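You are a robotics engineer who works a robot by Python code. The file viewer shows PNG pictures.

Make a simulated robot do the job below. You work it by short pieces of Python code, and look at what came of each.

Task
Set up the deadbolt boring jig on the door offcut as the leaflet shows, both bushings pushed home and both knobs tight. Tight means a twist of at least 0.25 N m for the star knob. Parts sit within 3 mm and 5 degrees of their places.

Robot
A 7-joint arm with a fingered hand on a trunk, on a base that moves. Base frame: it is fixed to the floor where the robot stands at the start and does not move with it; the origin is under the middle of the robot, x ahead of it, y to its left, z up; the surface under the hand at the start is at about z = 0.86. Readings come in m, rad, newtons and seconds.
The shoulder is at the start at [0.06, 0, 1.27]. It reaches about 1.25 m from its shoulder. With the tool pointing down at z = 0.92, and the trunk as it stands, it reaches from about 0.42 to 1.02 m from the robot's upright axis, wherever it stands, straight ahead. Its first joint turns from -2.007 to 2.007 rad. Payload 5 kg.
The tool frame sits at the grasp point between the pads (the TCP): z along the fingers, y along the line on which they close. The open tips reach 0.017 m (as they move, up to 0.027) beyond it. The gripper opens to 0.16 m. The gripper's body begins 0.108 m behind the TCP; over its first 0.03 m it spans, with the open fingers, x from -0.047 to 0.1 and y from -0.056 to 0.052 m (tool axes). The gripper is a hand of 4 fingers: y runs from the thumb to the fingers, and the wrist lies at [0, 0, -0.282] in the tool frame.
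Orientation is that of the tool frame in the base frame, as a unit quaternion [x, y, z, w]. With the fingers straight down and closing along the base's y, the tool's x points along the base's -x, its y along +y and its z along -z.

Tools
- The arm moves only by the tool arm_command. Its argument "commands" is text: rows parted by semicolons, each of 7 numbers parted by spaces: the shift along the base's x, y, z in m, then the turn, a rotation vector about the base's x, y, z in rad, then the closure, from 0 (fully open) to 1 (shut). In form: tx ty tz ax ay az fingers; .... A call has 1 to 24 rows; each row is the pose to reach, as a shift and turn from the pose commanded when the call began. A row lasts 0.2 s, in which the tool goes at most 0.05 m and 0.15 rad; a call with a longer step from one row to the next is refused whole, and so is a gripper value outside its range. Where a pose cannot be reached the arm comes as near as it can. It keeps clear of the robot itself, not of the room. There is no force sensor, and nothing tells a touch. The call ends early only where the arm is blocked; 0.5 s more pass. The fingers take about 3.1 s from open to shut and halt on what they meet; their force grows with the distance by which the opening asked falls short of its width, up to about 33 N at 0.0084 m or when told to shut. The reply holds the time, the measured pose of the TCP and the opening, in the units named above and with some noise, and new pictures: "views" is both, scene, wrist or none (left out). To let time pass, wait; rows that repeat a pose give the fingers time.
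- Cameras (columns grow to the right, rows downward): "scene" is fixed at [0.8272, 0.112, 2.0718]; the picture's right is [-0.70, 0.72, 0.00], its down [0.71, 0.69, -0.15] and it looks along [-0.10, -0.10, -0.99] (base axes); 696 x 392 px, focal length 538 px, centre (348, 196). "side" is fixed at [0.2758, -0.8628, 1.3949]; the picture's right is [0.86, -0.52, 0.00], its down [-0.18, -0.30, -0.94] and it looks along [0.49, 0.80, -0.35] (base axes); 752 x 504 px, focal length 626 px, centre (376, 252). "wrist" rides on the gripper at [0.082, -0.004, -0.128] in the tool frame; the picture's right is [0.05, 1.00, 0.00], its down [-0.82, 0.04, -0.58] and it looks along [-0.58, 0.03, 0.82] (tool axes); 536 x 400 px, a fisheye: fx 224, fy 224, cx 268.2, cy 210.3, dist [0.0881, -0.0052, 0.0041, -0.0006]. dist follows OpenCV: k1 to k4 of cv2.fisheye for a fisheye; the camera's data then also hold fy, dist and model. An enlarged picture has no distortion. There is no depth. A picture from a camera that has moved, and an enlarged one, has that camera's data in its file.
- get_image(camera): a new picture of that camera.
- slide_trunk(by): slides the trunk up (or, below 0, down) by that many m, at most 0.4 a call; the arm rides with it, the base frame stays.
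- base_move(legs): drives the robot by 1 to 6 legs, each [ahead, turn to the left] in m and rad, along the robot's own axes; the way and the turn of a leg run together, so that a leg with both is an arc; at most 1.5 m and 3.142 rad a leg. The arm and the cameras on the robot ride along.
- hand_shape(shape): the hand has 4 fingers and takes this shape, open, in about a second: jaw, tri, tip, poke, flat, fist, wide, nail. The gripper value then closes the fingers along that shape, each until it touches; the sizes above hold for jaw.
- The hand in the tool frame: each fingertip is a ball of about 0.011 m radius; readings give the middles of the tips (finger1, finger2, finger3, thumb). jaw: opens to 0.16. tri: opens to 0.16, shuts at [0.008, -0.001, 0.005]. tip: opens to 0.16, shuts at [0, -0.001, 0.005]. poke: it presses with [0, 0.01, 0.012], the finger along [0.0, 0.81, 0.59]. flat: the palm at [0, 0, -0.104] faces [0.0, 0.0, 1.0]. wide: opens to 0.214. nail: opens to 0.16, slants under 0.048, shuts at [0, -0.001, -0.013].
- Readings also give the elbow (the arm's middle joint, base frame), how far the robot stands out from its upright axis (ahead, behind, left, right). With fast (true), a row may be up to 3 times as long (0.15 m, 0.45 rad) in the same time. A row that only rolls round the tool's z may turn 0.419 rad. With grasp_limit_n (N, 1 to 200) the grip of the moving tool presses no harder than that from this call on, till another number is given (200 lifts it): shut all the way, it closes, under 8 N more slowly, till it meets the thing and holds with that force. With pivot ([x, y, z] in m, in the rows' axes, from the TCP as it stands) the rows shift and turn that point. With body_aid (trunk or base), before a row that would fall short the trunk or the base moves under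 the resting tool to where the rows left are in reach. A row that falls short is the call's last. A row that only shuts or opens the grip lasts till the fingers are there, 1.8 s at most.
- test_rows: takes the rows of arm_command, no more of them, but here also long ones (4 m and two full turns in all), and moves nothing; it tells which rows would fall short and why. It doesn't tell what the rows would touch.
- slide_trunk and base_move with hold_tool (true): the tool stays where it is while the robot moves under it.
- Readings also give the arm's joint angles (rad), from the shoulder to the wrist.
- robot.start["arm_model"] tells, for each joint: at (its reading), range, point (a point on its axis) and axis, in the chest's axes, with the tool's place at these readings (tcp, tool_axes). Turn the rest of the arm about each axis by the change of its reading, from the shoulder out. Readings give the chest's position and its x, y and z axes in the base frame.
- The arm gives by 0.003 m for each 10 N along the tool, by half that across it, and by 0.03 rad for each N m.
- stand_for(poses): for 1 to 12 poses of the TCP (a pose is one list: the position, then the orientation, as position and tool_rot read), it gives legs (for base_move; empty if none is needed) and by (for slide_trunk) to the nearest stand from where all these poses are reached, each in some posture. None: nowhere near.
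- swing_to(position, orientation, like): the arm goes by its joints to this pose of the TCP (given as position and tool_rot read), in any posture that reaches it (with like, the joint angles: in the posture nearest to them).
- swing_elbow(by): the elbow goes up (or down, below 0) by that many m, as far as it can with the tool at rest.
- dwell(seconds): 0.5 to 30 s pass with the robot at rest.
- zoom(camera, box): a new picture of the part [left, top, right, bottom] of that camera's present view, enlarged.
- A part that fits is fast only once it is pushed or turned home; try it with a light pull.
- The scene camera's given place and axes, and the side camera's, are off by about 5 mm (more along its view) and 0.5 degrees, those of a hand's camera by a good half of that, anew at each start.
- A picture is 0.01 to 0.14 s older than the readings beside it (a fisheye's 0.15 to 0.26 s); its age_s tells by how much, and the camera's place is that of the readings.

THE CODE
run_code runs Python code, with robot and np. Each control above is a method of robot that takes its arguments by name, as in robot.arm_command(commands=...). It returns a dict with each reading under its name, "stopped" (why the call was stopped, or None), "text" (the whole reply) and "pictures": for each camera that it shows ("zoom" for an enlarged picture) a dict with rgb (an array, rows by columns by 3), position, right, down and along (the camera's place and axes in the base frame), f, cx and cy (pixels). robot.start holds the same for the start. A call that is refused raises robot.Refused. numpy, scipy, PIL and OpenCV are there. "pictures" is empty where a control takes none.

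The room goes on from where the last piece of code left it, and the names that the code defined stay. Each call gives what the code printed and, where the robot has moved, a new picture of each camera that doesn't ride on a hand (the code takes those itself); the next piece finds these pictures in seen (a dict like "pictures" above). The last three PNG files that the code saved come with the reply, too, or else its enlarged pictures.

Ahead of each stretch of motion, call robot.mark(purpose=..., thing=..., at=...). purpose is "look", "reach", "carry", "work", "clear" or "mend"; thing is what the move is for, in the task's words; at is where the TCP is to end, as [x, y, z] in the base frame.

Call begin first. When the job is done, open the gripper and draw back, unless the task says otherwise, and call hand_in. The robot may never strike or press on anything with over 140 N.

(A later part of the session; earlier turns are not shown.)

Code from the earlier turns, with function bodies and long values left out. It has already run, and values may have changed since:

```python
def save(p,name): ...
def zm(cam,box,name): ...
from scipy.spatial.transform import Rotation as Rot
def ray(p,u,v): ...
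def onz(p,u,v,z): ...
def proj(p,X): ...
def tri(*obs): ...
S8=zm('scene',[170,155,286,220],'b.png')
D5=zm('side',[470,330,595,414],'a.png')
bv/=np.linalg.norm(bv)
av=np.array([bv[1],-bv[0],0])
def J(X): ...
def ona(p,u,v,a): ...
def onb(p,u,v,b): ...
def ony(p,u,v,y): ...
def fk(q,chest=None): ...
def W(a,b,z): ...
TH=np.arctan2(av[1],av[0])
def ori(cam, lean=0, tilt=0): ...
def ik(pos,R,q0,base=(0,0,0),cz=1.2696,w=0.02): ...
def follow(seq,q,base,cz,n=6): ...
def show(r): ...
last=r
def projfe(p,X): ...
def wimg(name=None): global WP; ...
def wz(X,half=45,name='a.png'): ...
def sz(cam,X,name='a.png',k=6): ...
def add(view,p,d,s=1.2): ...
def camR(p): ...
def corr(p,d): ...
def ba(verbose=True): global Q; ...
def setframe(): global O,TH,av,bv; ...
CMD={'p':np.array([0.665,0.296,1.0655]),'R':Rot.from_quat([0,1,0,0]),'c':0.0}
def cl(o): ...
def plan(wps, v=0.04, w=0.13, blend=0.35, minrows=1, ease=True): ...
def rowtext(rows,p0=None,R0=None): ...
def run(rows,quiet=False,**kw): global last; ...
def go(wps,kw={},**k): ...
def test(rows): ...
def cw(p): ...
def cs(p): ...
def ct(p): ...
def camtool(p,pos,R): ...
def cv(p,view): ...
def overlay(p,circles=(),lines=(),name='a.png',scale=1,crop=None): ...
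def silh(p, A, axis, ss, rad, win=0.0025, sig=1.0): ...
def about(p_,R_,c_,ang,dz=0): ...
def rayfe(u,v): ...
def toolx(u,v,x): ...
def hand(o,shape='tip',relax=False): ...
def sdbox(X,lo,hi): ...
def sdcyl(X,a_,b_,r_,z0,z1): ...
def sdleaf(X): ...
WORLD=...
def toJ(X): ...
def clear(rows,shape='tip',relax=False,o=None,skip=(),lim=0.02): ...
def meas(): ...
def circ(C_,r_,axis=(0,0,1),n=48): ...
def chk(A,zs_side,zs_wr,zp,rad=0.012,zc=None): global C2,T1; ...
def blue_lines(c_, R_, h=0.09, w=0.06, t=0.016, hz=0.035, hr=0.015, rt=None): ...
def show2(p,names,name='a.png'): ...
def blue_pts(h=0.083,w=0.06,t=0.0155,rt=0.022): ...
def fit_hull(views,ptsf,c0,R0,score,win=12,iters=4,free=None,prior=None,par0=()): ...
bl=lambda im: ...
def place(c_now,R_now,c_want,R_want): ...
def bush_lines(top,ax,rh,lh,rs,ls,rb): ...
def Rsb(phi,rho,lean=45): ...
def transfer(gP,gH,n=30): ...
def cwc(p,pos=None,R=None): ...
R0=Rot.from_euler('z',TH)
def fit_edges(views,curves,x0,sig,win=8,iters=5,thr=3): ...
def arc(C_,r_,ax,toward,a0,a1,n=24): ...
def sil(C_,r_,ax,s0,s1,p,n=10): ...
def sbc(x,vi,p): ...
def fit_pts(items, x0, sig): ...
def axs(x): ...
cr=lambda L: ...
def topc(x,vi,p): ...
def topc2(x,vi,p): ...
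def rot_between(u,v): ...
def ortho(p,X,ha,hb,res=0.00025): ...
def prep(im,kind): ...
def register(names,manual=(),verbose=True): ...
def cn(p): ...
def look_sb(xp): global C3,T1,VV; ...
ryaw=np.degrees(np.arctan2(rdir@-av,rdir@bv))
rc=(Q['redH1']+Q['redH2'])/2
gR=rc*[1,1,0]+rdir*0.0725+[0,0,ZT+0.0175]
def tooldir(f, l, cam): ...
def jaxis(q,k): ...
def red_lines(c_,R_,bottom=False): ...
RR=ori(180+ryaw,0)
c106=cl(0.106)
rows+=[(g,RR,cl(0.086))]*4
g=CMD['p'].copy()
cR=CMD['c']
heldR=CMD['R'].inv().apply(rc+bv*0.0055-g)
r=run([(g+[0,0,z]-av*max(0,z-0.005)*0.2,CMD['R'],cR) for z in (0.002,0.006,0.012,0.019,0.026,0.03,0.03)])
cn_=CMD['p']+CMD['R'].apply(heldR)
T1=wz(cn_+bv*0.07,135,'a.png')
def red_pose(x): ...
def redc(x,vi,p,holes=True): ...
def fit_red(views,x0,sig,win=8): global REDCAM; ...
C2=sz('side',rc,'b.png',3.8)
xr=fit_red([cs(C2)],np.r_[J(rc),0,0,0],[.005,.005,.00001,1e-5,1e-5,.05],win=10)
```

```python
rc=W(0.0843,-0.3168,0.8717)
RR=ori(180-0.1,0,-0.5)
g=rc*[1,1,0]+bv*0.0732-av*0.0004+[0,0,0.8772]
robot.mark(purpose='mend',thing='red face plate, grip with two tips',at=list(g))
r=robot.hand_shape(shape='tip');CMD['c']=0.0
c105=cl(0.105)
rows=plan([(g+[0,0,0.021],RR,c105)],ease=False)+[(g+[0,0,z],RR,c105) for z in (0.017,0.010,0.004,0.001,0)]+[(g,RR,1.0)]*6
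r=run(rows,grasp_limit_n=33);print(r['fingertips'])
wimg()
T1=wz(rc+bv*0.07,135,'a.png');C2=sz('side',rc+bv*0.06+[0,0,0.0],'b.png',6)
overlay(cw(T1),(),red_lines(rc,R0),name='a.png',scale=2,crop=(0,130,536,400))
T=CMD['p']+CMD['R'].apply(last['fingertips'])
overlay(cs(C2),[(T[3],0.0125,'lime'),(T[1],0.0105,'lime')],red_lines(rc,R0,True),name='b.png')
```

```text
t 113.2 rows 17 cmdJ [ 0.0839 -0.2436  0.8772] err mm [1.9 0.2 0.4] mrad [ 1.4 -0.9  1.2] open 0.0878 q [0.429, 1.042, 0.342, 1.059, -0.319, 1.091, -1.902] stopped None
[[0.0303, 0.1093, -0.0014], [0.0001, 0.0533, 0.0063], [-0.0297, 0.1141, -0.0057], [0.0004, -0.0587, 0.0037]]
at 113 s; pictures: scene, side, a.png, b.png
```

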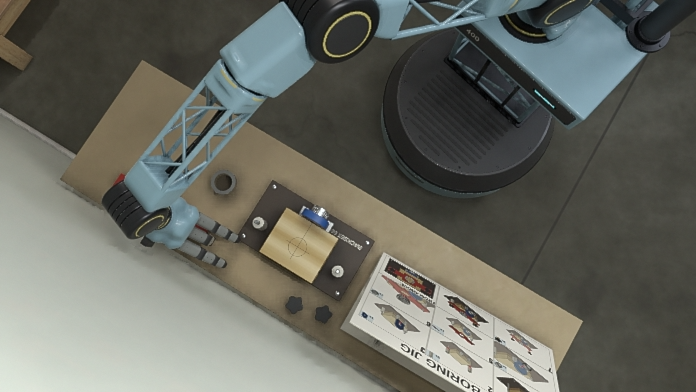

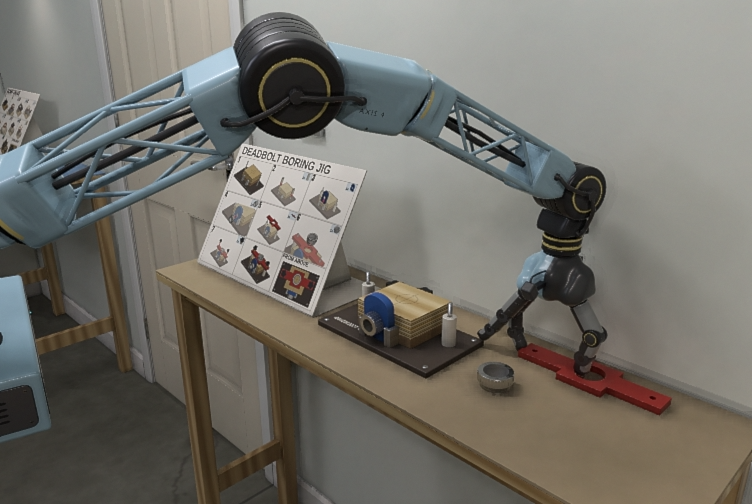

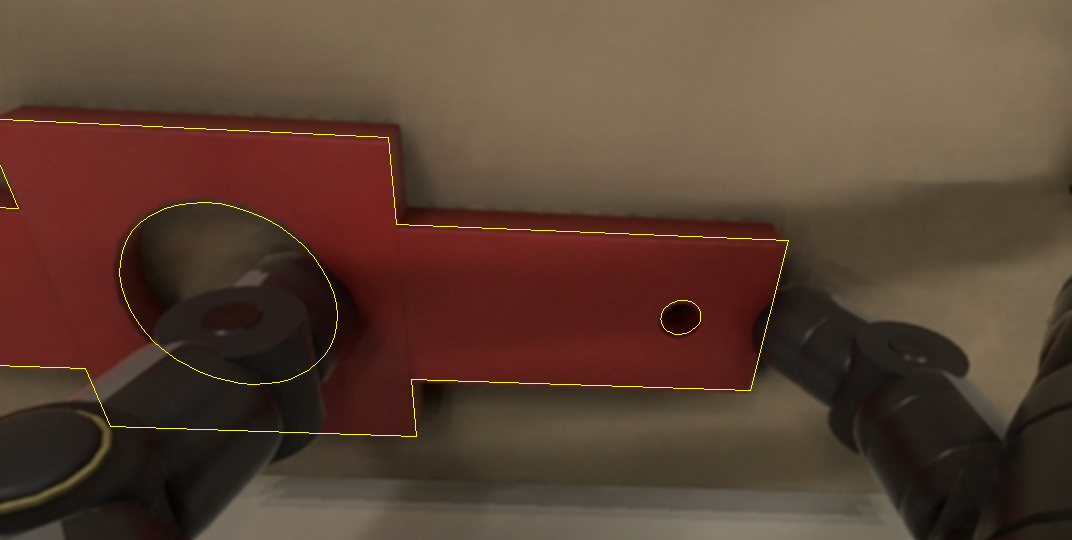

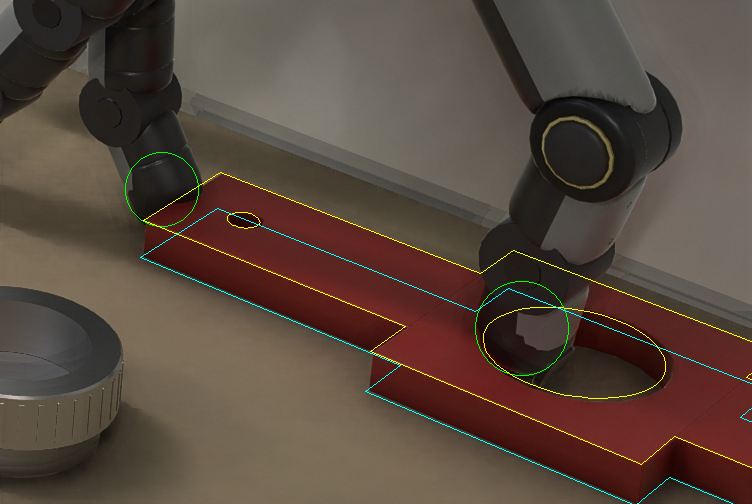

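```python
g=CMD['p'].copy()
heldR=CMD['R'].inv().apply(rc-g)
robot.mark(purpose='carry',thing='red face plate onto the studs',at=list(W(0,-0.073,0.9425)))
r=run([(g+[0,0,z],CMD['R'],1.0) for z in (0.001,0.003,0.006,0.010,0.014,0.016,0.016)]);print(r['fingertips'])
wimg()
cn_=CMD['p']+CMD['R'].apply(heldR)
T1=wz(cn_+bv*0.07,135,'a.png');C2=sz('side',cn_,'b.png',3.6)
overlay(cw(T1),(),red_lines(cn_,R0),name='a.png',scale=2,crop=(0,130,536,400));overlay(cs(C2),(),red_lines(cn_,R0,True),name='b.png')
```

```text
t 114.8 rows 7 cmdJ [ 0.0839 -0.2436  0.8932] err mm [ 0.7  0.5 -0.8] mrad [5.  3.6 1.2] open 0.0875 q [0.429, 1.028, 0.344, 1.054, -0.316, 1.114, -1.904] stopped None
[[0.0303, 0.1093, -0.0014], [0.0001, 0.0533, 0.0063], [-0.0295, 0.0982, 0.0038], [0.0004, -0.0587, 0.0037]]
at 115 s; pictures: scene, side, a.png, b.png
```

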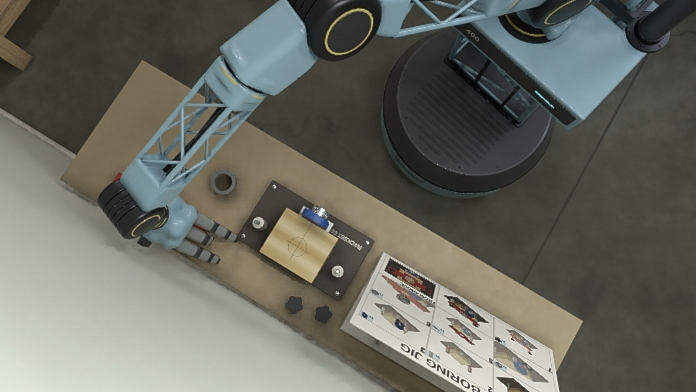

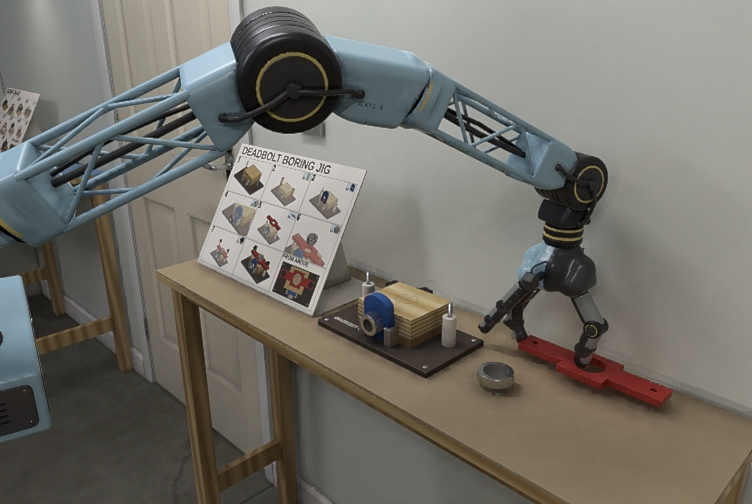

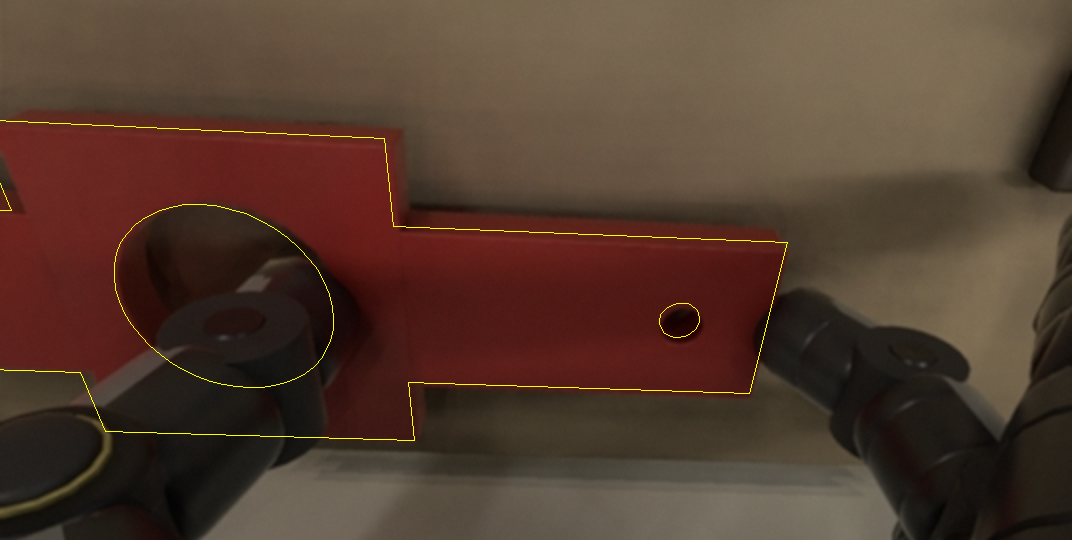

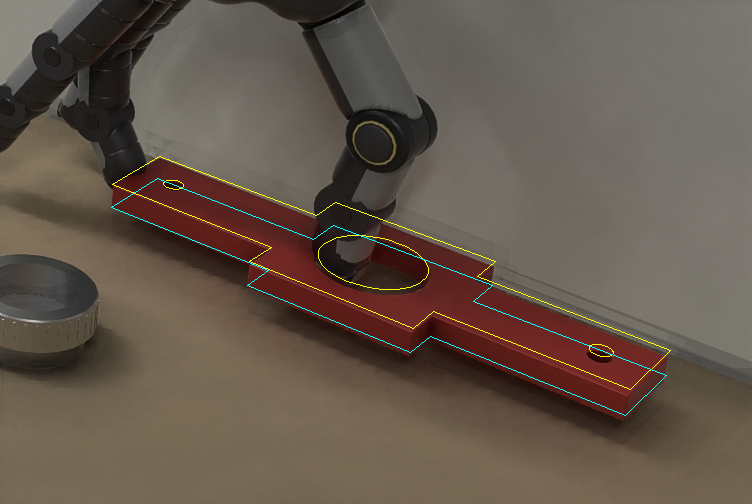

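```python
del WORLD['red']
g1=CMD['p'].copy()
RA=Rot.from_euler('z',np.radians(-12))*CMD['R']
pA=W(0.05,-0.23,0.975)
rows=plan([(g1+[0,0,0.03]-av*0.006,None,None),(pA,RA,None)],v=0.02,w=0.07)
clear(rows,relax=True,o=0.09)
r=run(rows+[rows[-1]]);print(r['fingertips'])
heldRR=RR.inv()*Rot.from_euler('z',TH+np.radians(-0.1))
def red_now():
    c_=CMD['p']+CMD['R'].apply(heldR);R_=CMD['R']*heldRR
    return np.r_[J(c_),(Rot.from_euler('z',-TH)*R_).as_rotvec()]
wimg();x0=red_now();cn_=W(*x0[:3])
T1=wz(cn_+bv*0.02,135,'a.png');C2=sz('side',cn_,'b.png',3.4)
xr=fit_red([cs(C2),cw(T1)],x0,[.003,.003,.005,.03,.05,.02],win=12);print(x0,xr)
overlay(cs(C2),(),red_lines(*red_pose(xr),True),name='b.png')
```

```text
wall 9 (block,row 0); table 16 (thumbtip,row 0); base 13 (f1tip,row 0)
t 116.6 rows 7 cmdJ [ 0.05  -0.23   0.975] err mm [-0.6  0.2  0.1] mrad [-0.7 -0.1  0.1] open 0.0875 q [0.442, 0.86, 0.318, 1.189, -0.257, 1.131, -1.712] stopped None
[[0.0303, 0.1093, -0.0014], [0.0001, 0.0533, 0.0063], [-0.0295, 0.0982, 0.0038], [0.0004, -0.0587, 0.0037]]
n 224 med 0.31572050206062985
[ 0.0352 -0.3017  0.9695  0.     -0.     -0.2112] [ 0.0349 -0.3013  0.968   0.0038  0.0191 -0.2163]
at 117 s; pictures: scene, side, a.png, b.png
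```

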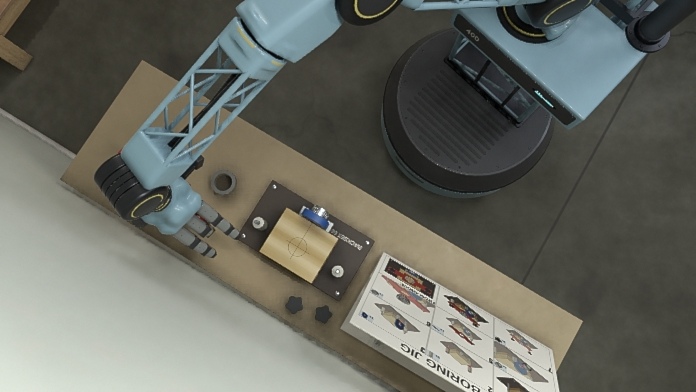

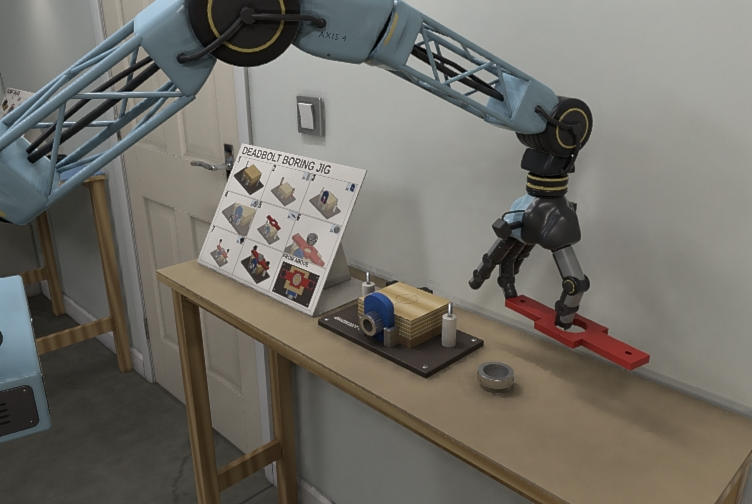

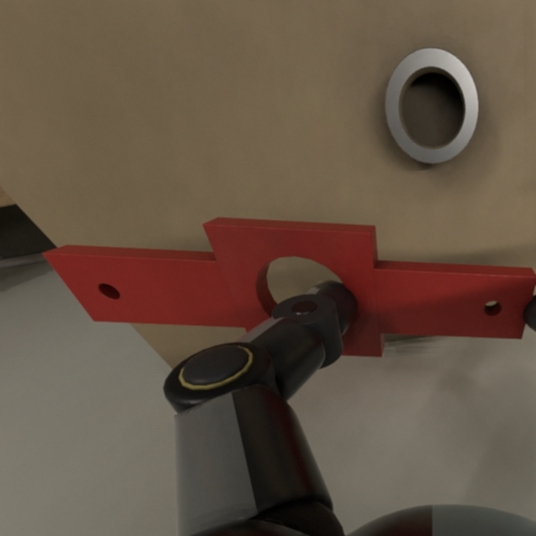

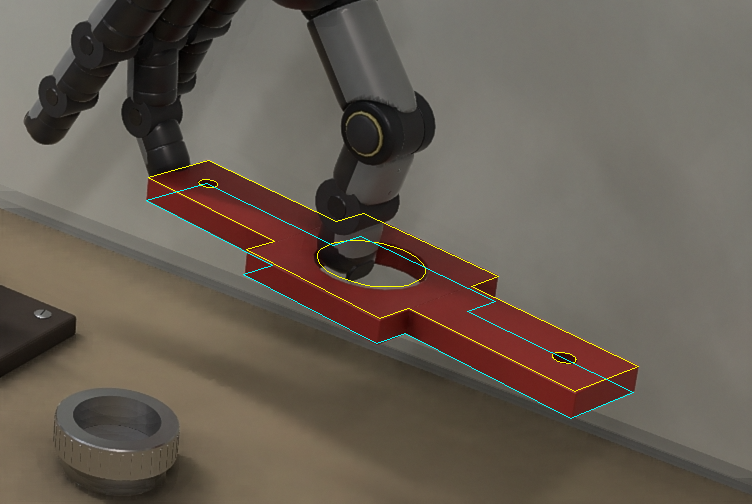

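```python
c_,R_=red_pose(xr*[1,1,1,1,0.3,1]+[0,0,0,0.002,0,0])
heldR=CMD['R'].inv().apply(c_-CMD['p']);heldRR=CMD['R'].inv()*R_
Rw=Rot.from_euler('z',TH+np.pi)
RT=Rw*heldRR.inv();pT=W(0,0,0.971)-RT.apply(heldR)
ang=np.radians(-167.6);Rres=RT*(Rot.from_euler('z',ang)*CMD['R']).inv();print(np.degrees(Rres.as_rotvec()),J(pT))
wt=np.ones(24);wt[[0,1,-3,-2,-1]]=[0.45,0.85,0.85,0.5,0.15];ss=np.cumsum(wt)/wt.sum()
p0=CMD['p'].copy();Rs=CMD['R']
rows=[]
for s_ in ss:
    u=min(1,s_/0.9);u=3*u*u-2*u**3;ua=min(1,s_/0.4);ua=3*ua*ua-2*ua**3
    j0,j1=J(p0),J(pT)
    pos=W(j0[0]+(j1[0]-j0[0])*ua,j0[1]+(j1[1]-j0[1])*u,j0[2]+(j1[2]-j0[2])*s_+0.02*np.sin(np.pi*s_)**0.8)
    rows.append((pos,Rot.from_rotvec(Rres.as_rotvec()*s_)*Rot.from_euler('z',ang*s_)*Rs,1.0))
print(max((rows[i+1][1]*rows[i][1].inv()).magnitude() for i in range(23)))
clear(rows,relax=True,o=0.09,lim=0.03)
corn=np.array([[x,y,-0.012] for x in(-0.02,0.02) for y in(-0.12,-0.06,0,0.06,0.12)])
print({k:round(min(f_(toJ(p_+R__.apply(heldR+heldRR.apply(corn)))).min() for p_,R__,c__ in rows),3) for k,f_ in WORLD.items() if k in('wall','leaflet','blue','studR','studL')})
r=run(rows);print(r['fingertips'])
```

```text
[ 0.2016  0.4192 -0.0071] [ 0.0006 -0.0729  0.9776]
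0.134188423233836
studR 22 (f2tip,row 24); blue 28 (thumbtip,row 18)
{'wall': np.float64(0.075), 'leaflet': np.float64(0.044), 'studR': np.float64(0.026), 'studL': np.float64(0.021), 'blue': np.float64(0.015)}
t 121.9 rows 24 cmdJ [ 0.0006 -0.0729  0.9776] err mm [ 1.3 -0.9  0.4] mrad [2.3 0.5 2.3] open 0.0874 q [-0.122, 0.654, -0.333, 1.576, 0.239, 0.956, 1.038] stopped None
[[0.0303, 0.1093, -0.0014], [0.0001, 0.0533, 0.0063], [-0.0295, 0.0982, 0.0038], [0.0004, -0.0587, 0.0037]]
at 122 s; pictures: scene, side
```

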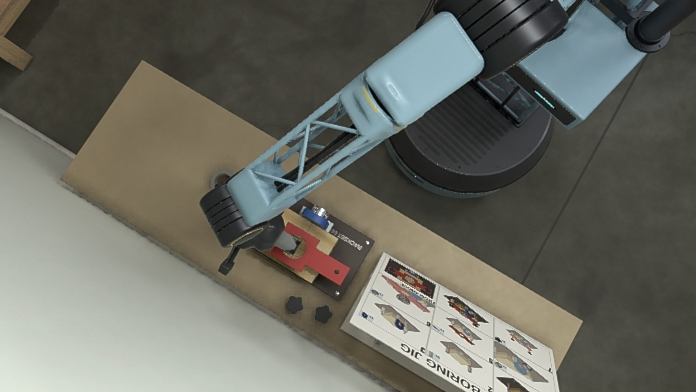

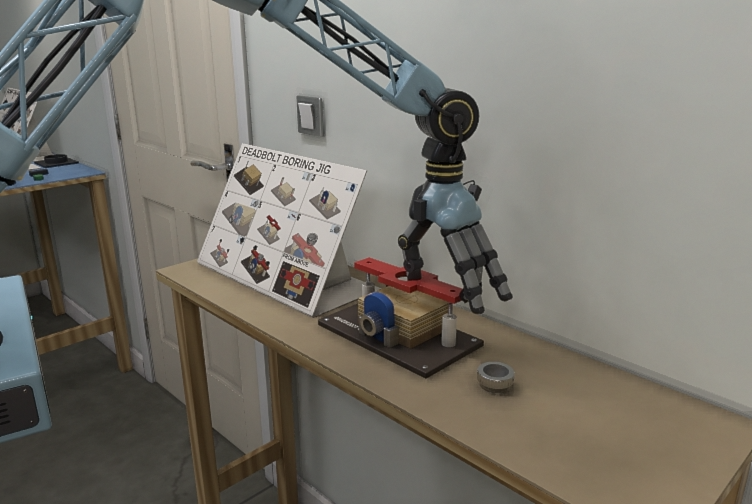

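```python
r=robot.dwell(seconds=0.5);last=r
def look_red(x0=None):
    global CL,CRr,CS,T1,xr
    if x0 is None:
        x0=red_now();Rr=Rot.from_rotvec(x0[3:])*Rot.from_euler('z',np.pi);x0[3:]=Rr.as_rotvec()
    z=x0[2]
    CL=sz('side',W(0,0.07,z-0.012),'a.png',6);CRr=sz('side',W(0,-0.06,z-0.012),'b.png',6);CS=sz('scene',W(0,0.06,z),'c.png',6)
    V=[cs(CL),cs(CRr),ct(CS)]
    xr=fit_red(V,x0,[.003,.003,.005,.03,.05,.02],win=10)
    c_,R_=red_pose(xr);print('x0',x0,'fit',xr)
    for nm,y in(('L',0.1),('R',-0.1)): print(nm,'hole bottom - stud top (a,b,z mm)',(J(c_+R_.apply([0,y,-0.012]))-J(Q['stud'+nm]))*1000)
    for p_,nm in zip(V,'abc'): overlay(p_,(),red_lines(c_,R_,nm!='c'),name=nm+'.png')
look_red()
```

```text
n 252 med 0.24841105331956426
x0 [-0.    -0.     0.971 -0.    -0.    -0.   ] fit [ 0.0026 -0.0008  0.9705 -0.0091  0.0231  0.0075]
L hole bottom - stud top (a,b,z mm) [ 1.6008 -0.9695  6.958 ]
R hole bottom - stud top (a,b,z mm) [ 3.1308 -0.8501  8.5098]
at 122 s; pictures: scene, side, a.png, b.png, c.png
```

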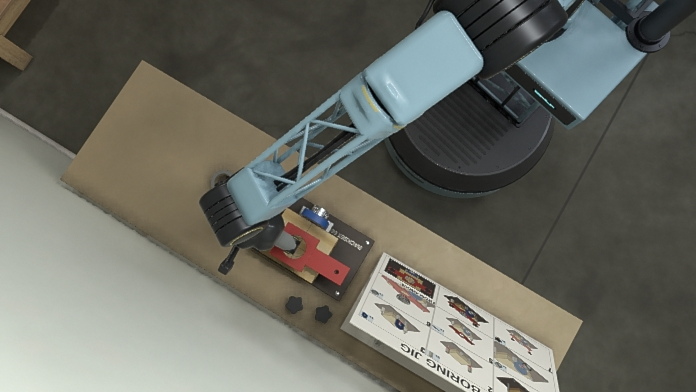

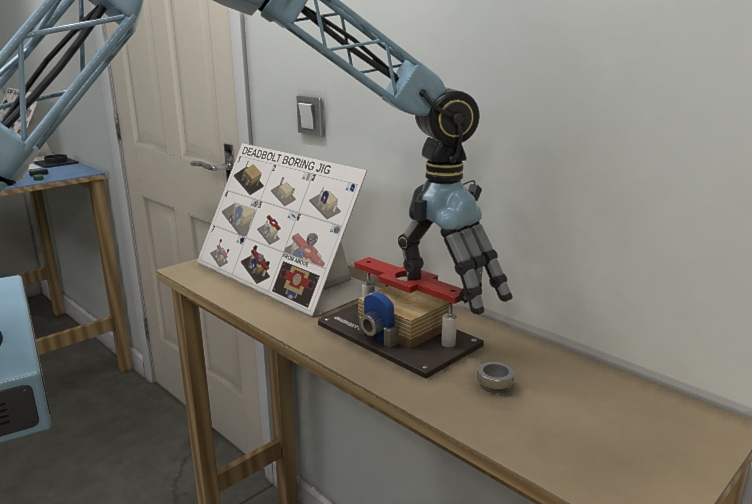

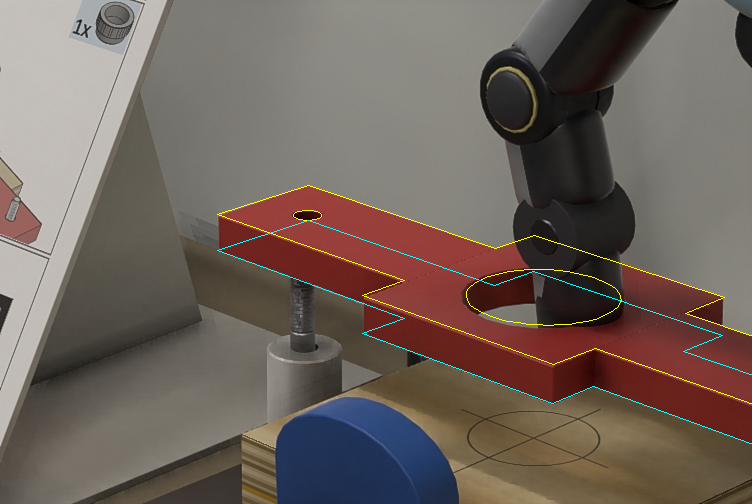

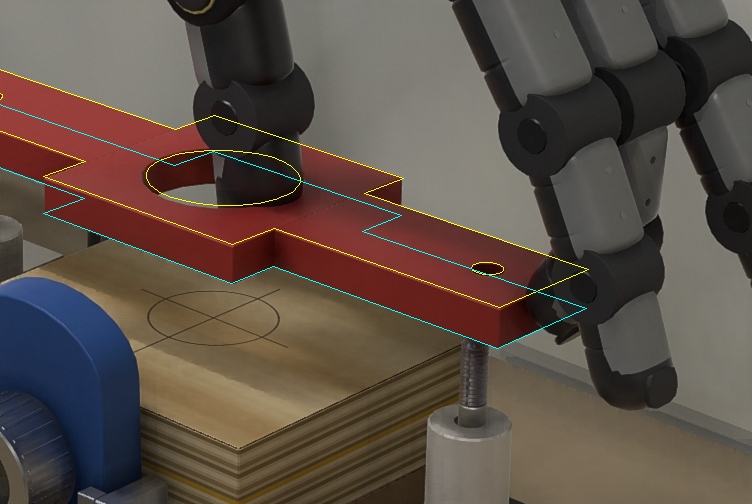

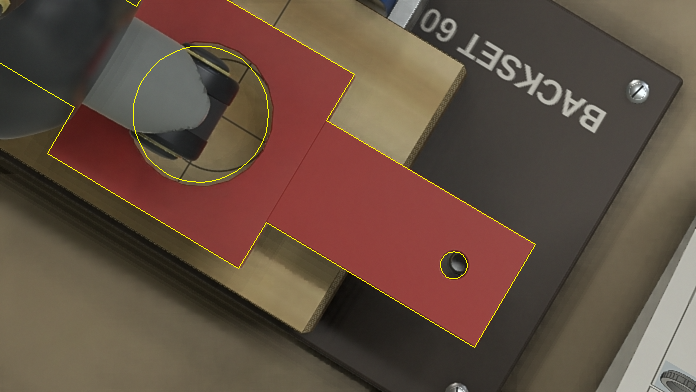

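```python
def corr_red(ztop):
    c_,R_=red_pose(xr);return place(c_,R_,W(0,0,ztop),Rot.from_euler('z',TH))
p1,R1=corr_red(0.966)
mid=((CMD['p']+p1)/2,Rot.from_rotvec((R1*CMD['R'].inv()).as_rotvec()/2)*CMD['R'],1.0)
r=run([mid,(p1,R1,1.0),(p1,R1,1.0),(p1,R1,1.0)])
look_red(np.array([0,0,0.966,0,0,0.]))
```

```text
t 123.2 rows 4 cmdJ [-0.0027 -0.0721  0.9724] err mm [ 0.6  0.4 -1.4] mrad [0.3 2.1 3.9] open 0.0874 q [-0.113, 0.644, -0.326, 1.606, 0.258, 0.92, 1.03] stopped None
n 251 med 0.24797710716814098
x0 [0.    0.    0.966 0.    0.    0.   ] fit [-0.0002  0.0006  0.9659 -0.0017  0.0014 -0.0001]
L hole bottom - stud top (a,b,z mm) [-0.1752  0.533   3.1208]
R hole bottom - stud top (a,b,z mm) [-0.1887  0.6387  3.2143]
at 123 s; pictures: scene, side, a.png, b.png, c.png
```

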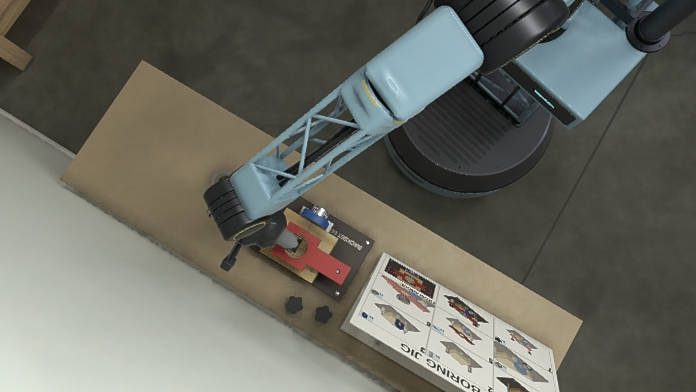

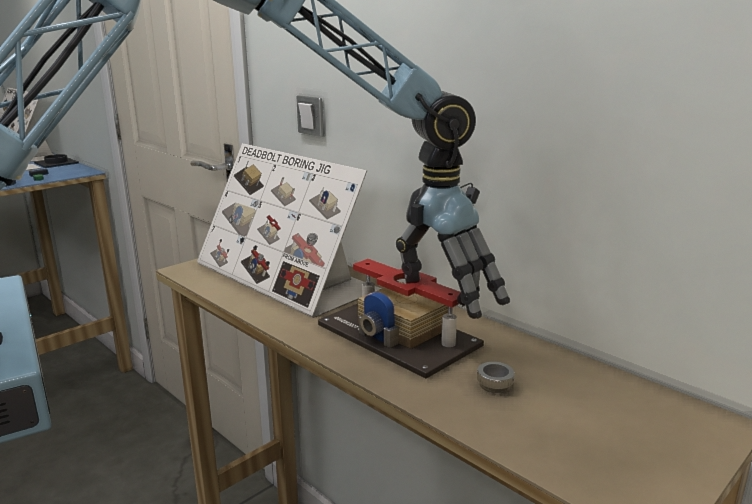

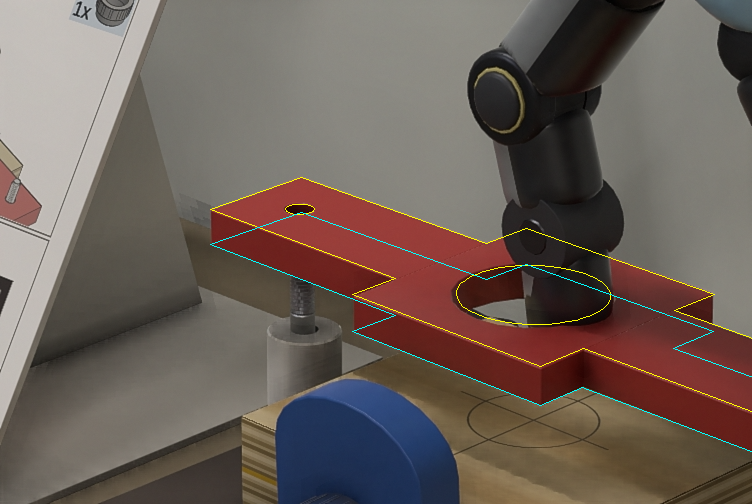

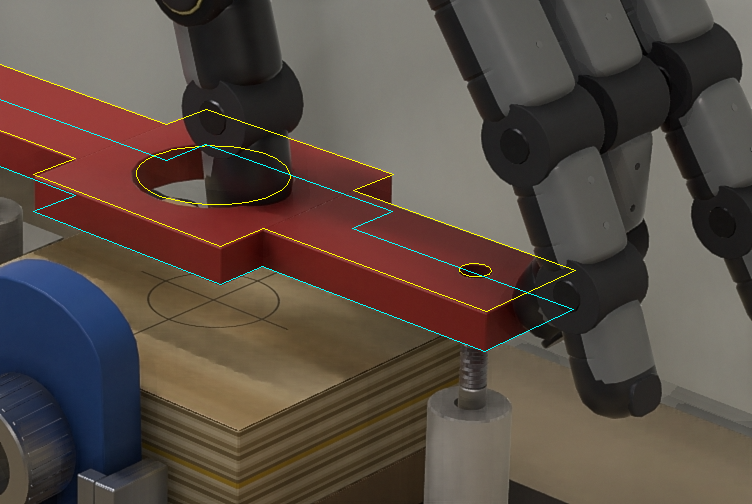

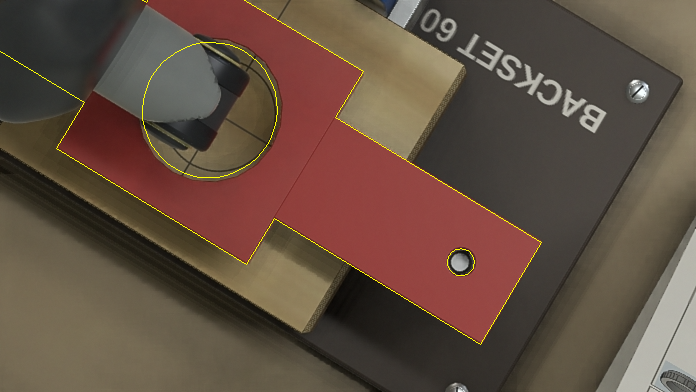

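```python
p1=CMD['p']+av*0.0002-bv*0.0005;R1=CMD['R']
r=run([(p1-[0,0,z],R1,1.0) for z in (0.001,0.003,0.005,0.008,0.011,0.011)])
look_red(np.array([0,0,0.955,0,0,0.]))
```

```text
t 124.5 rows 6 cmdJ [-0.0025 -0.0726  0.9614] err mm [ 1.9 -0.7  0.6] mrad [0.1 4.1 3.9] open 0.0874 q [-0.11, 0.658, -0.323, 1.607, 0.262, 0.906, 1.026] stopped None
n 254 med 0.2624496358918375
x0 [0.    0.    0.955 0.    0.    0.   ] fit [ 0.0005 -0.      0.9564 -0.0014  0.0033 -0.0006]
L hole bottom - stud top (a,b,z mm) [ 0.5429 -0.1094 -6.3917]
R hole bottom - stud top (a,b,z mm) [ 0.4224 -0.0037 -6.3601]
at 125 s; pictures: scene, side, a.png, b.png, c.png
```

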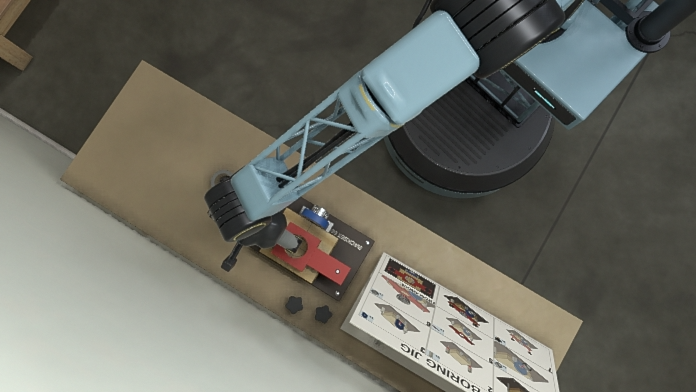

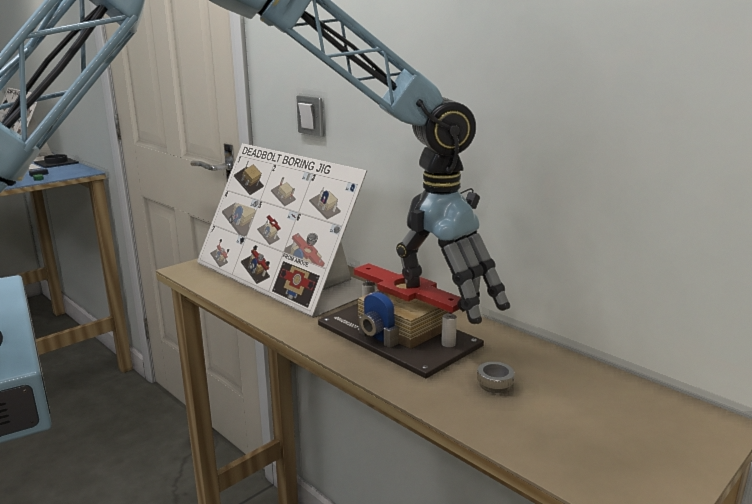

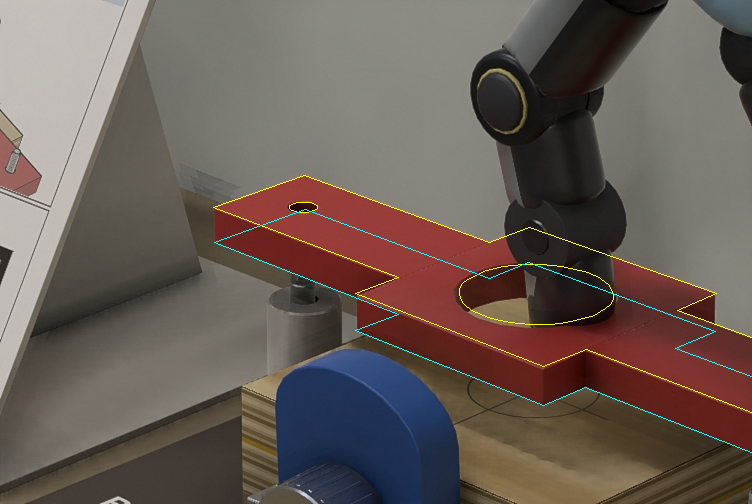

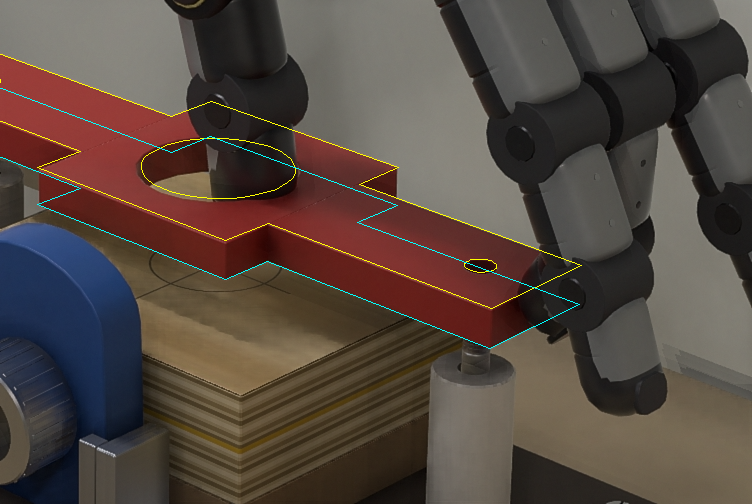

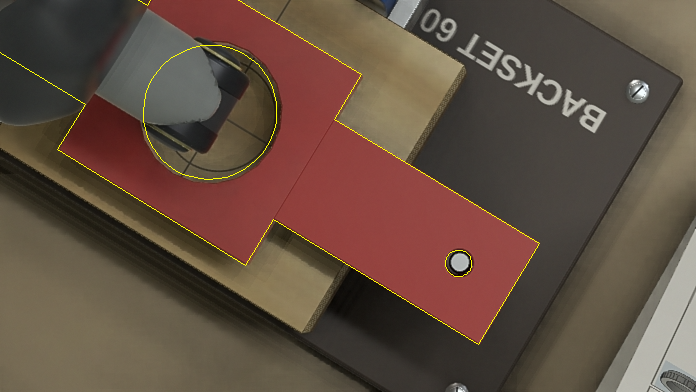

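```python
p1=CMD['p']-av*0.0003
r=run([(p1-[0,0,z],R1,1.0) for z in (0.003,0.008,0.013,0.017,0.0195,0.0195)])
look_red(np.array([0,0,0.937,0,0,0.]))
bb=Q['bigB'].copy()
xb=fit_edges([ct(S8),cs(D5)],topc2,np.r_[bb,0.019,0.0265],[.002,.002,.002,.002,.002],win=6);print(xb,J(xb[:3]))
bb=xb[:3]
overlay(cs(D5),lines=bush_lines(bb,[0,0,-1],0.0275,0.016,0.0235,0.0112,xb[3]),name='a.png',scale=2,crop=(20,160,300,410))
```

```text
t 125.8 rows 6 cmdJ [-0.0028 -0.0726  0.9419] err mm [-0.  -0.3  1. ] mrad [0.3 2.1 3.9] open 0.0873 q [-0.105, 0.675, -0.316, 1.621, 0.271, 0.874, 1.018] stopped None
n 225 med 0.46301954515859806
x0 [0.    0.    0.937 0.    0.    0.   ] fit [-0.0006  0.0001  0.937  -0.0014  0.0121 -0.0013]
L hole bottom - stud top (a,b,z mm) [ -0.5632  -0.0183 -25.808 ]
R hole bottom - stud top (a,b,z mm) [ -0.8296   0.0875 -25.7762]
n 162 med 0.24563206558182338
[ 0.8765 -0.2343  0.8868  0.0199  0.0275] [-0.037  -0.2227  0.8868]
at 126 s; pictures: scene, side, b.png, c.png, a.png
```

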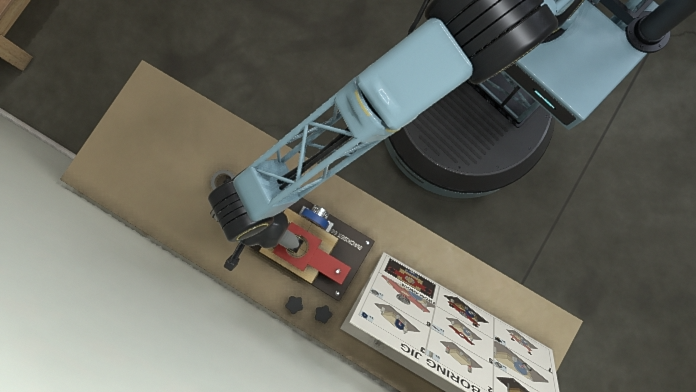

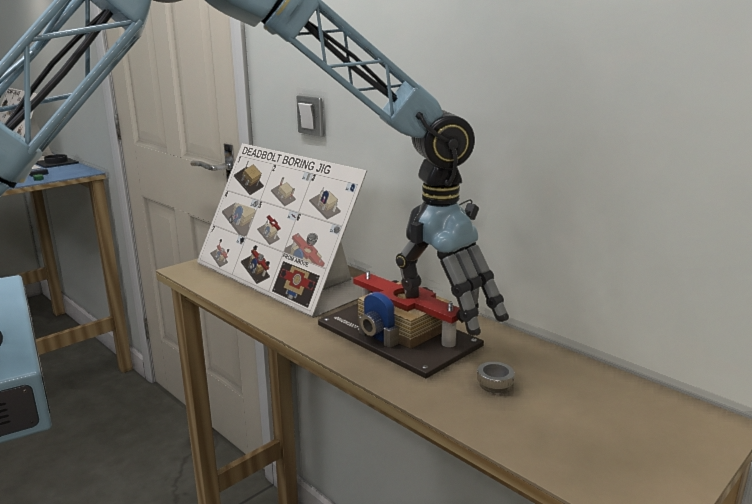

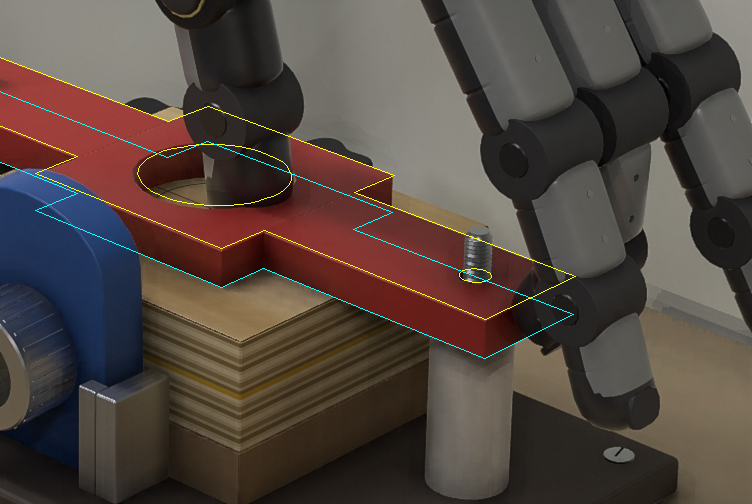

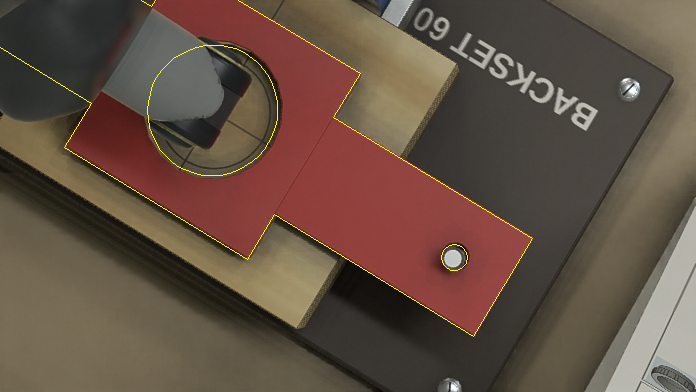

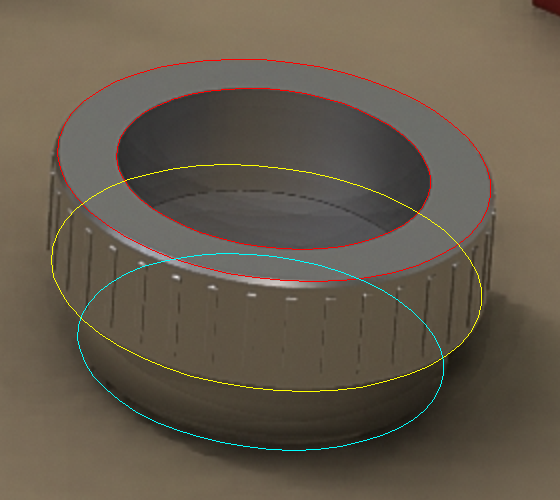

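```python
WORLD['redA']=lambda X:sdbox(X,[-0.02,-0.12,0.925],[0.02,0.12,0.937]);WORLD['redM']=lambda X:sdbox(X,[-0.038,-0.038,0.925],[0.038,0.038,0.937])
WORLD['blue']=lambda X:sdbox(X,[-0.08,-0.03,0.872],[-0.060,0.03,0.956])
p0=CMD['p'].copy();c104=cl(0.103)
rel=[(p0,CMD['R'],c104)]+[(p0+[0,0,z],CMD['R'],c104) for z in (0.006,0.018,0.032,0.04)]
RG=ori(55);gG=bb+[0,0,0.0027]-RG.apply([0,-0.002,0])
robot.mark(purpose='clear',thing='red face plate',at=list(rel[-1][0]))
r=run(rel)
rows=plan([(W(-0.025,-0.19,0.985),ori(35),cl(0.08)),(gG+[0,0,0.05],RG,cl(0.074)),(gG+[0,0,0.028],RG,cl(0.074))],v=0.035)
clear(rows);clear([(gG,RG,cl(0.074))]);clear([(W(0,0,0.955),ori(135),cl(0.068))],relax=True)
robot.mark(purpose='reach',thing='large bushing',at=list(gG))
r=run(rows+[rows[-1]]*2);print(r['fingertips'])
wimg()
T1=wz(bb+[0,0,0.01],85,'a.png');C2=sz('side',bb+[0,0,0.015],'b.png',6)
T=CMD['p']+CMD['R'].apply(last['fingertips']);bal=[(T[3],0.0125,'lime'),(T[1],0.0105,'lime')]
BL=lambda top:bush_lines(top,[0,0,-1],0.0278,0.016,0.0237,0.0112,0.0199)
overlay(cw(T1),bal,BL(bb),name='a.png');overlay(cs(C2),bal,BL(bb),name='b.png')
CS=sz('scene',W(0,0.03,0.937),'c.png',6)
```

```text
t 128.3 rows 5 cmdJ [-0.0028 -0.0726  0.9819] err mm [ 0.4 -1.  -1.2] mrad [0.3 2.1 3.9] open 0.103 q [-0.113, 0.635, -0.328, 1.6, 0.255, 0.934, 1.031] stopped None

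table 13 (f2tip,row 0); bigB 7 (thumbtip,row 0)
wood 14 (f2tip,row 0); blue 13 (thumbtip,row 0); redA 6 (f2tip,row 0); redM 1 (f2tip,row 0)
t 131.3 rows 12 cmdJ [-0.0353 -0.2238  0.9175] err mm [ 0.6 -0.9  0.3] mrad [0.5 2.8 0.7] open 0.074 q [0.248, 0.754, -0.106, 1.501, 0.094, 0.894, -0.007] stopped None
[[0.03, 0.1194, -0.0099], [-0.0001, 0.047, 0.006], [-0.0304, 0.1245, -0.0151], [-0.0001, -0.0494, 0.0043]]
at 131 s; pictures: scene, side, a.png, b.png, c.png
```

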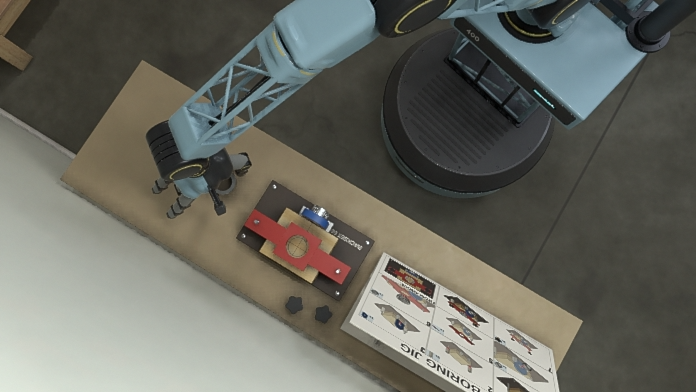

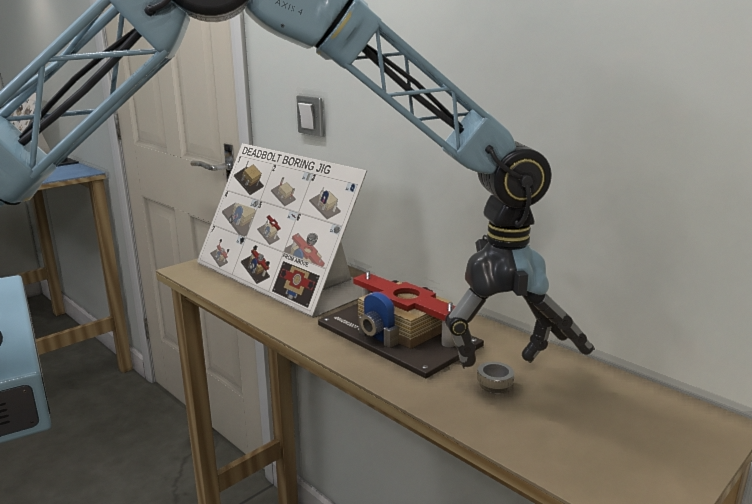

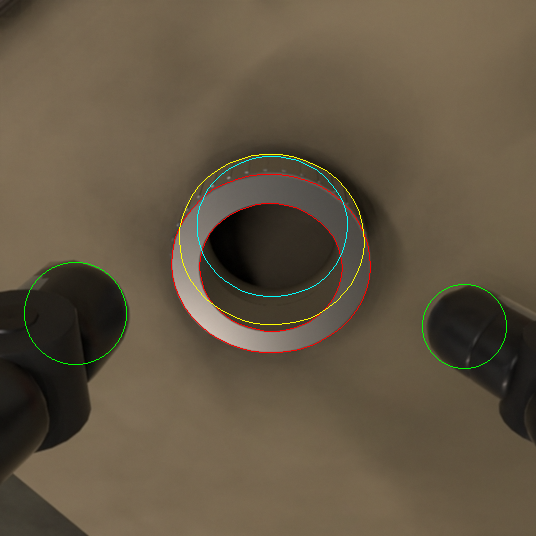

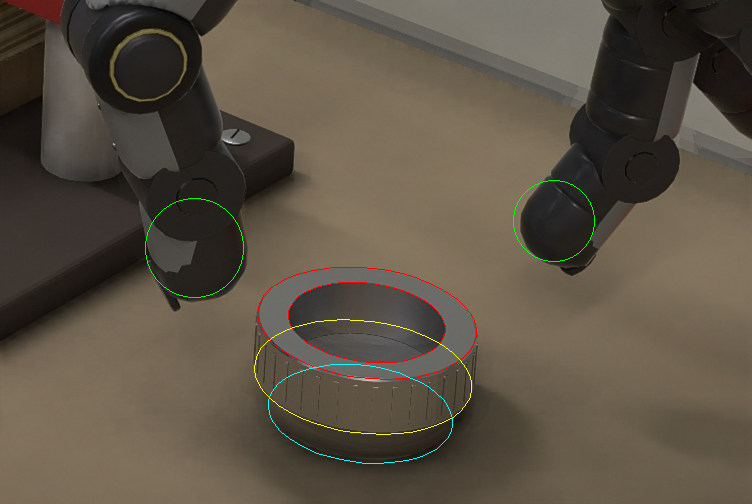

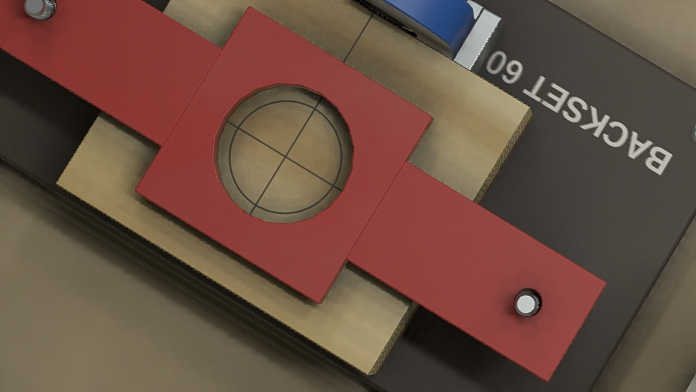

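```python
CL=sz('side',W(0,0.0,0.93),'b.png',6)
xr=fit_red([cs(CL),ct(CS)],np.array([0,0,0.937,0,0,0.]),[.002,.002,.001,.002,.002,.01],win=5);print(xr)
def holec(x,vi,p): return [circ(W(x[0],x[1],0.937),x[2],n=48)]
xh=fit_edges([ct(CS),cs(CL)],holec,np.array([0,0,0.024]),[.002,.002,.002],win=4);print(xh)
g=gG+[0,0,0.001]
rows=plan([(g,None,None)],v=0.012)+[(g,CMD['R'],1.0)]*2
r=run(rows,grasp_limit_n=25);print(r['fingertips'])
wimg()
T1=wz(bb,85,'a.png');C2=sz('side',bb,'b.png',6)
overlay(cs(C2),(),BL(bb),name='b.png')
```

```text
n 197 med 0.509121365547272
[-0.0005 -0.      0.937   0.0005  0.0136 -0.0002]
n 98 med 0.2541998707555232
[-0.001  -0.0001  0.0243]
t 135.3 rows 6 cmdJ [-0.0353 -0.2238  0.8905] err mm [ 0.8 -2.7 -0.3] mrad [-1.1  1.7  0.7] open 0.0496 q [0.25, 0.785, -0.103, 1.506, 0.098, 0.857, -0.009] stopped None
[[0.0297, 0.1004, 0.002], [0.0006, 0.032, 0.0054], [-0.0295, 0.0997, 0.002], [-0.0005, -0.0396, 0.0041]]
at 135 s; pictures: scene, side, a.png, b.png
```

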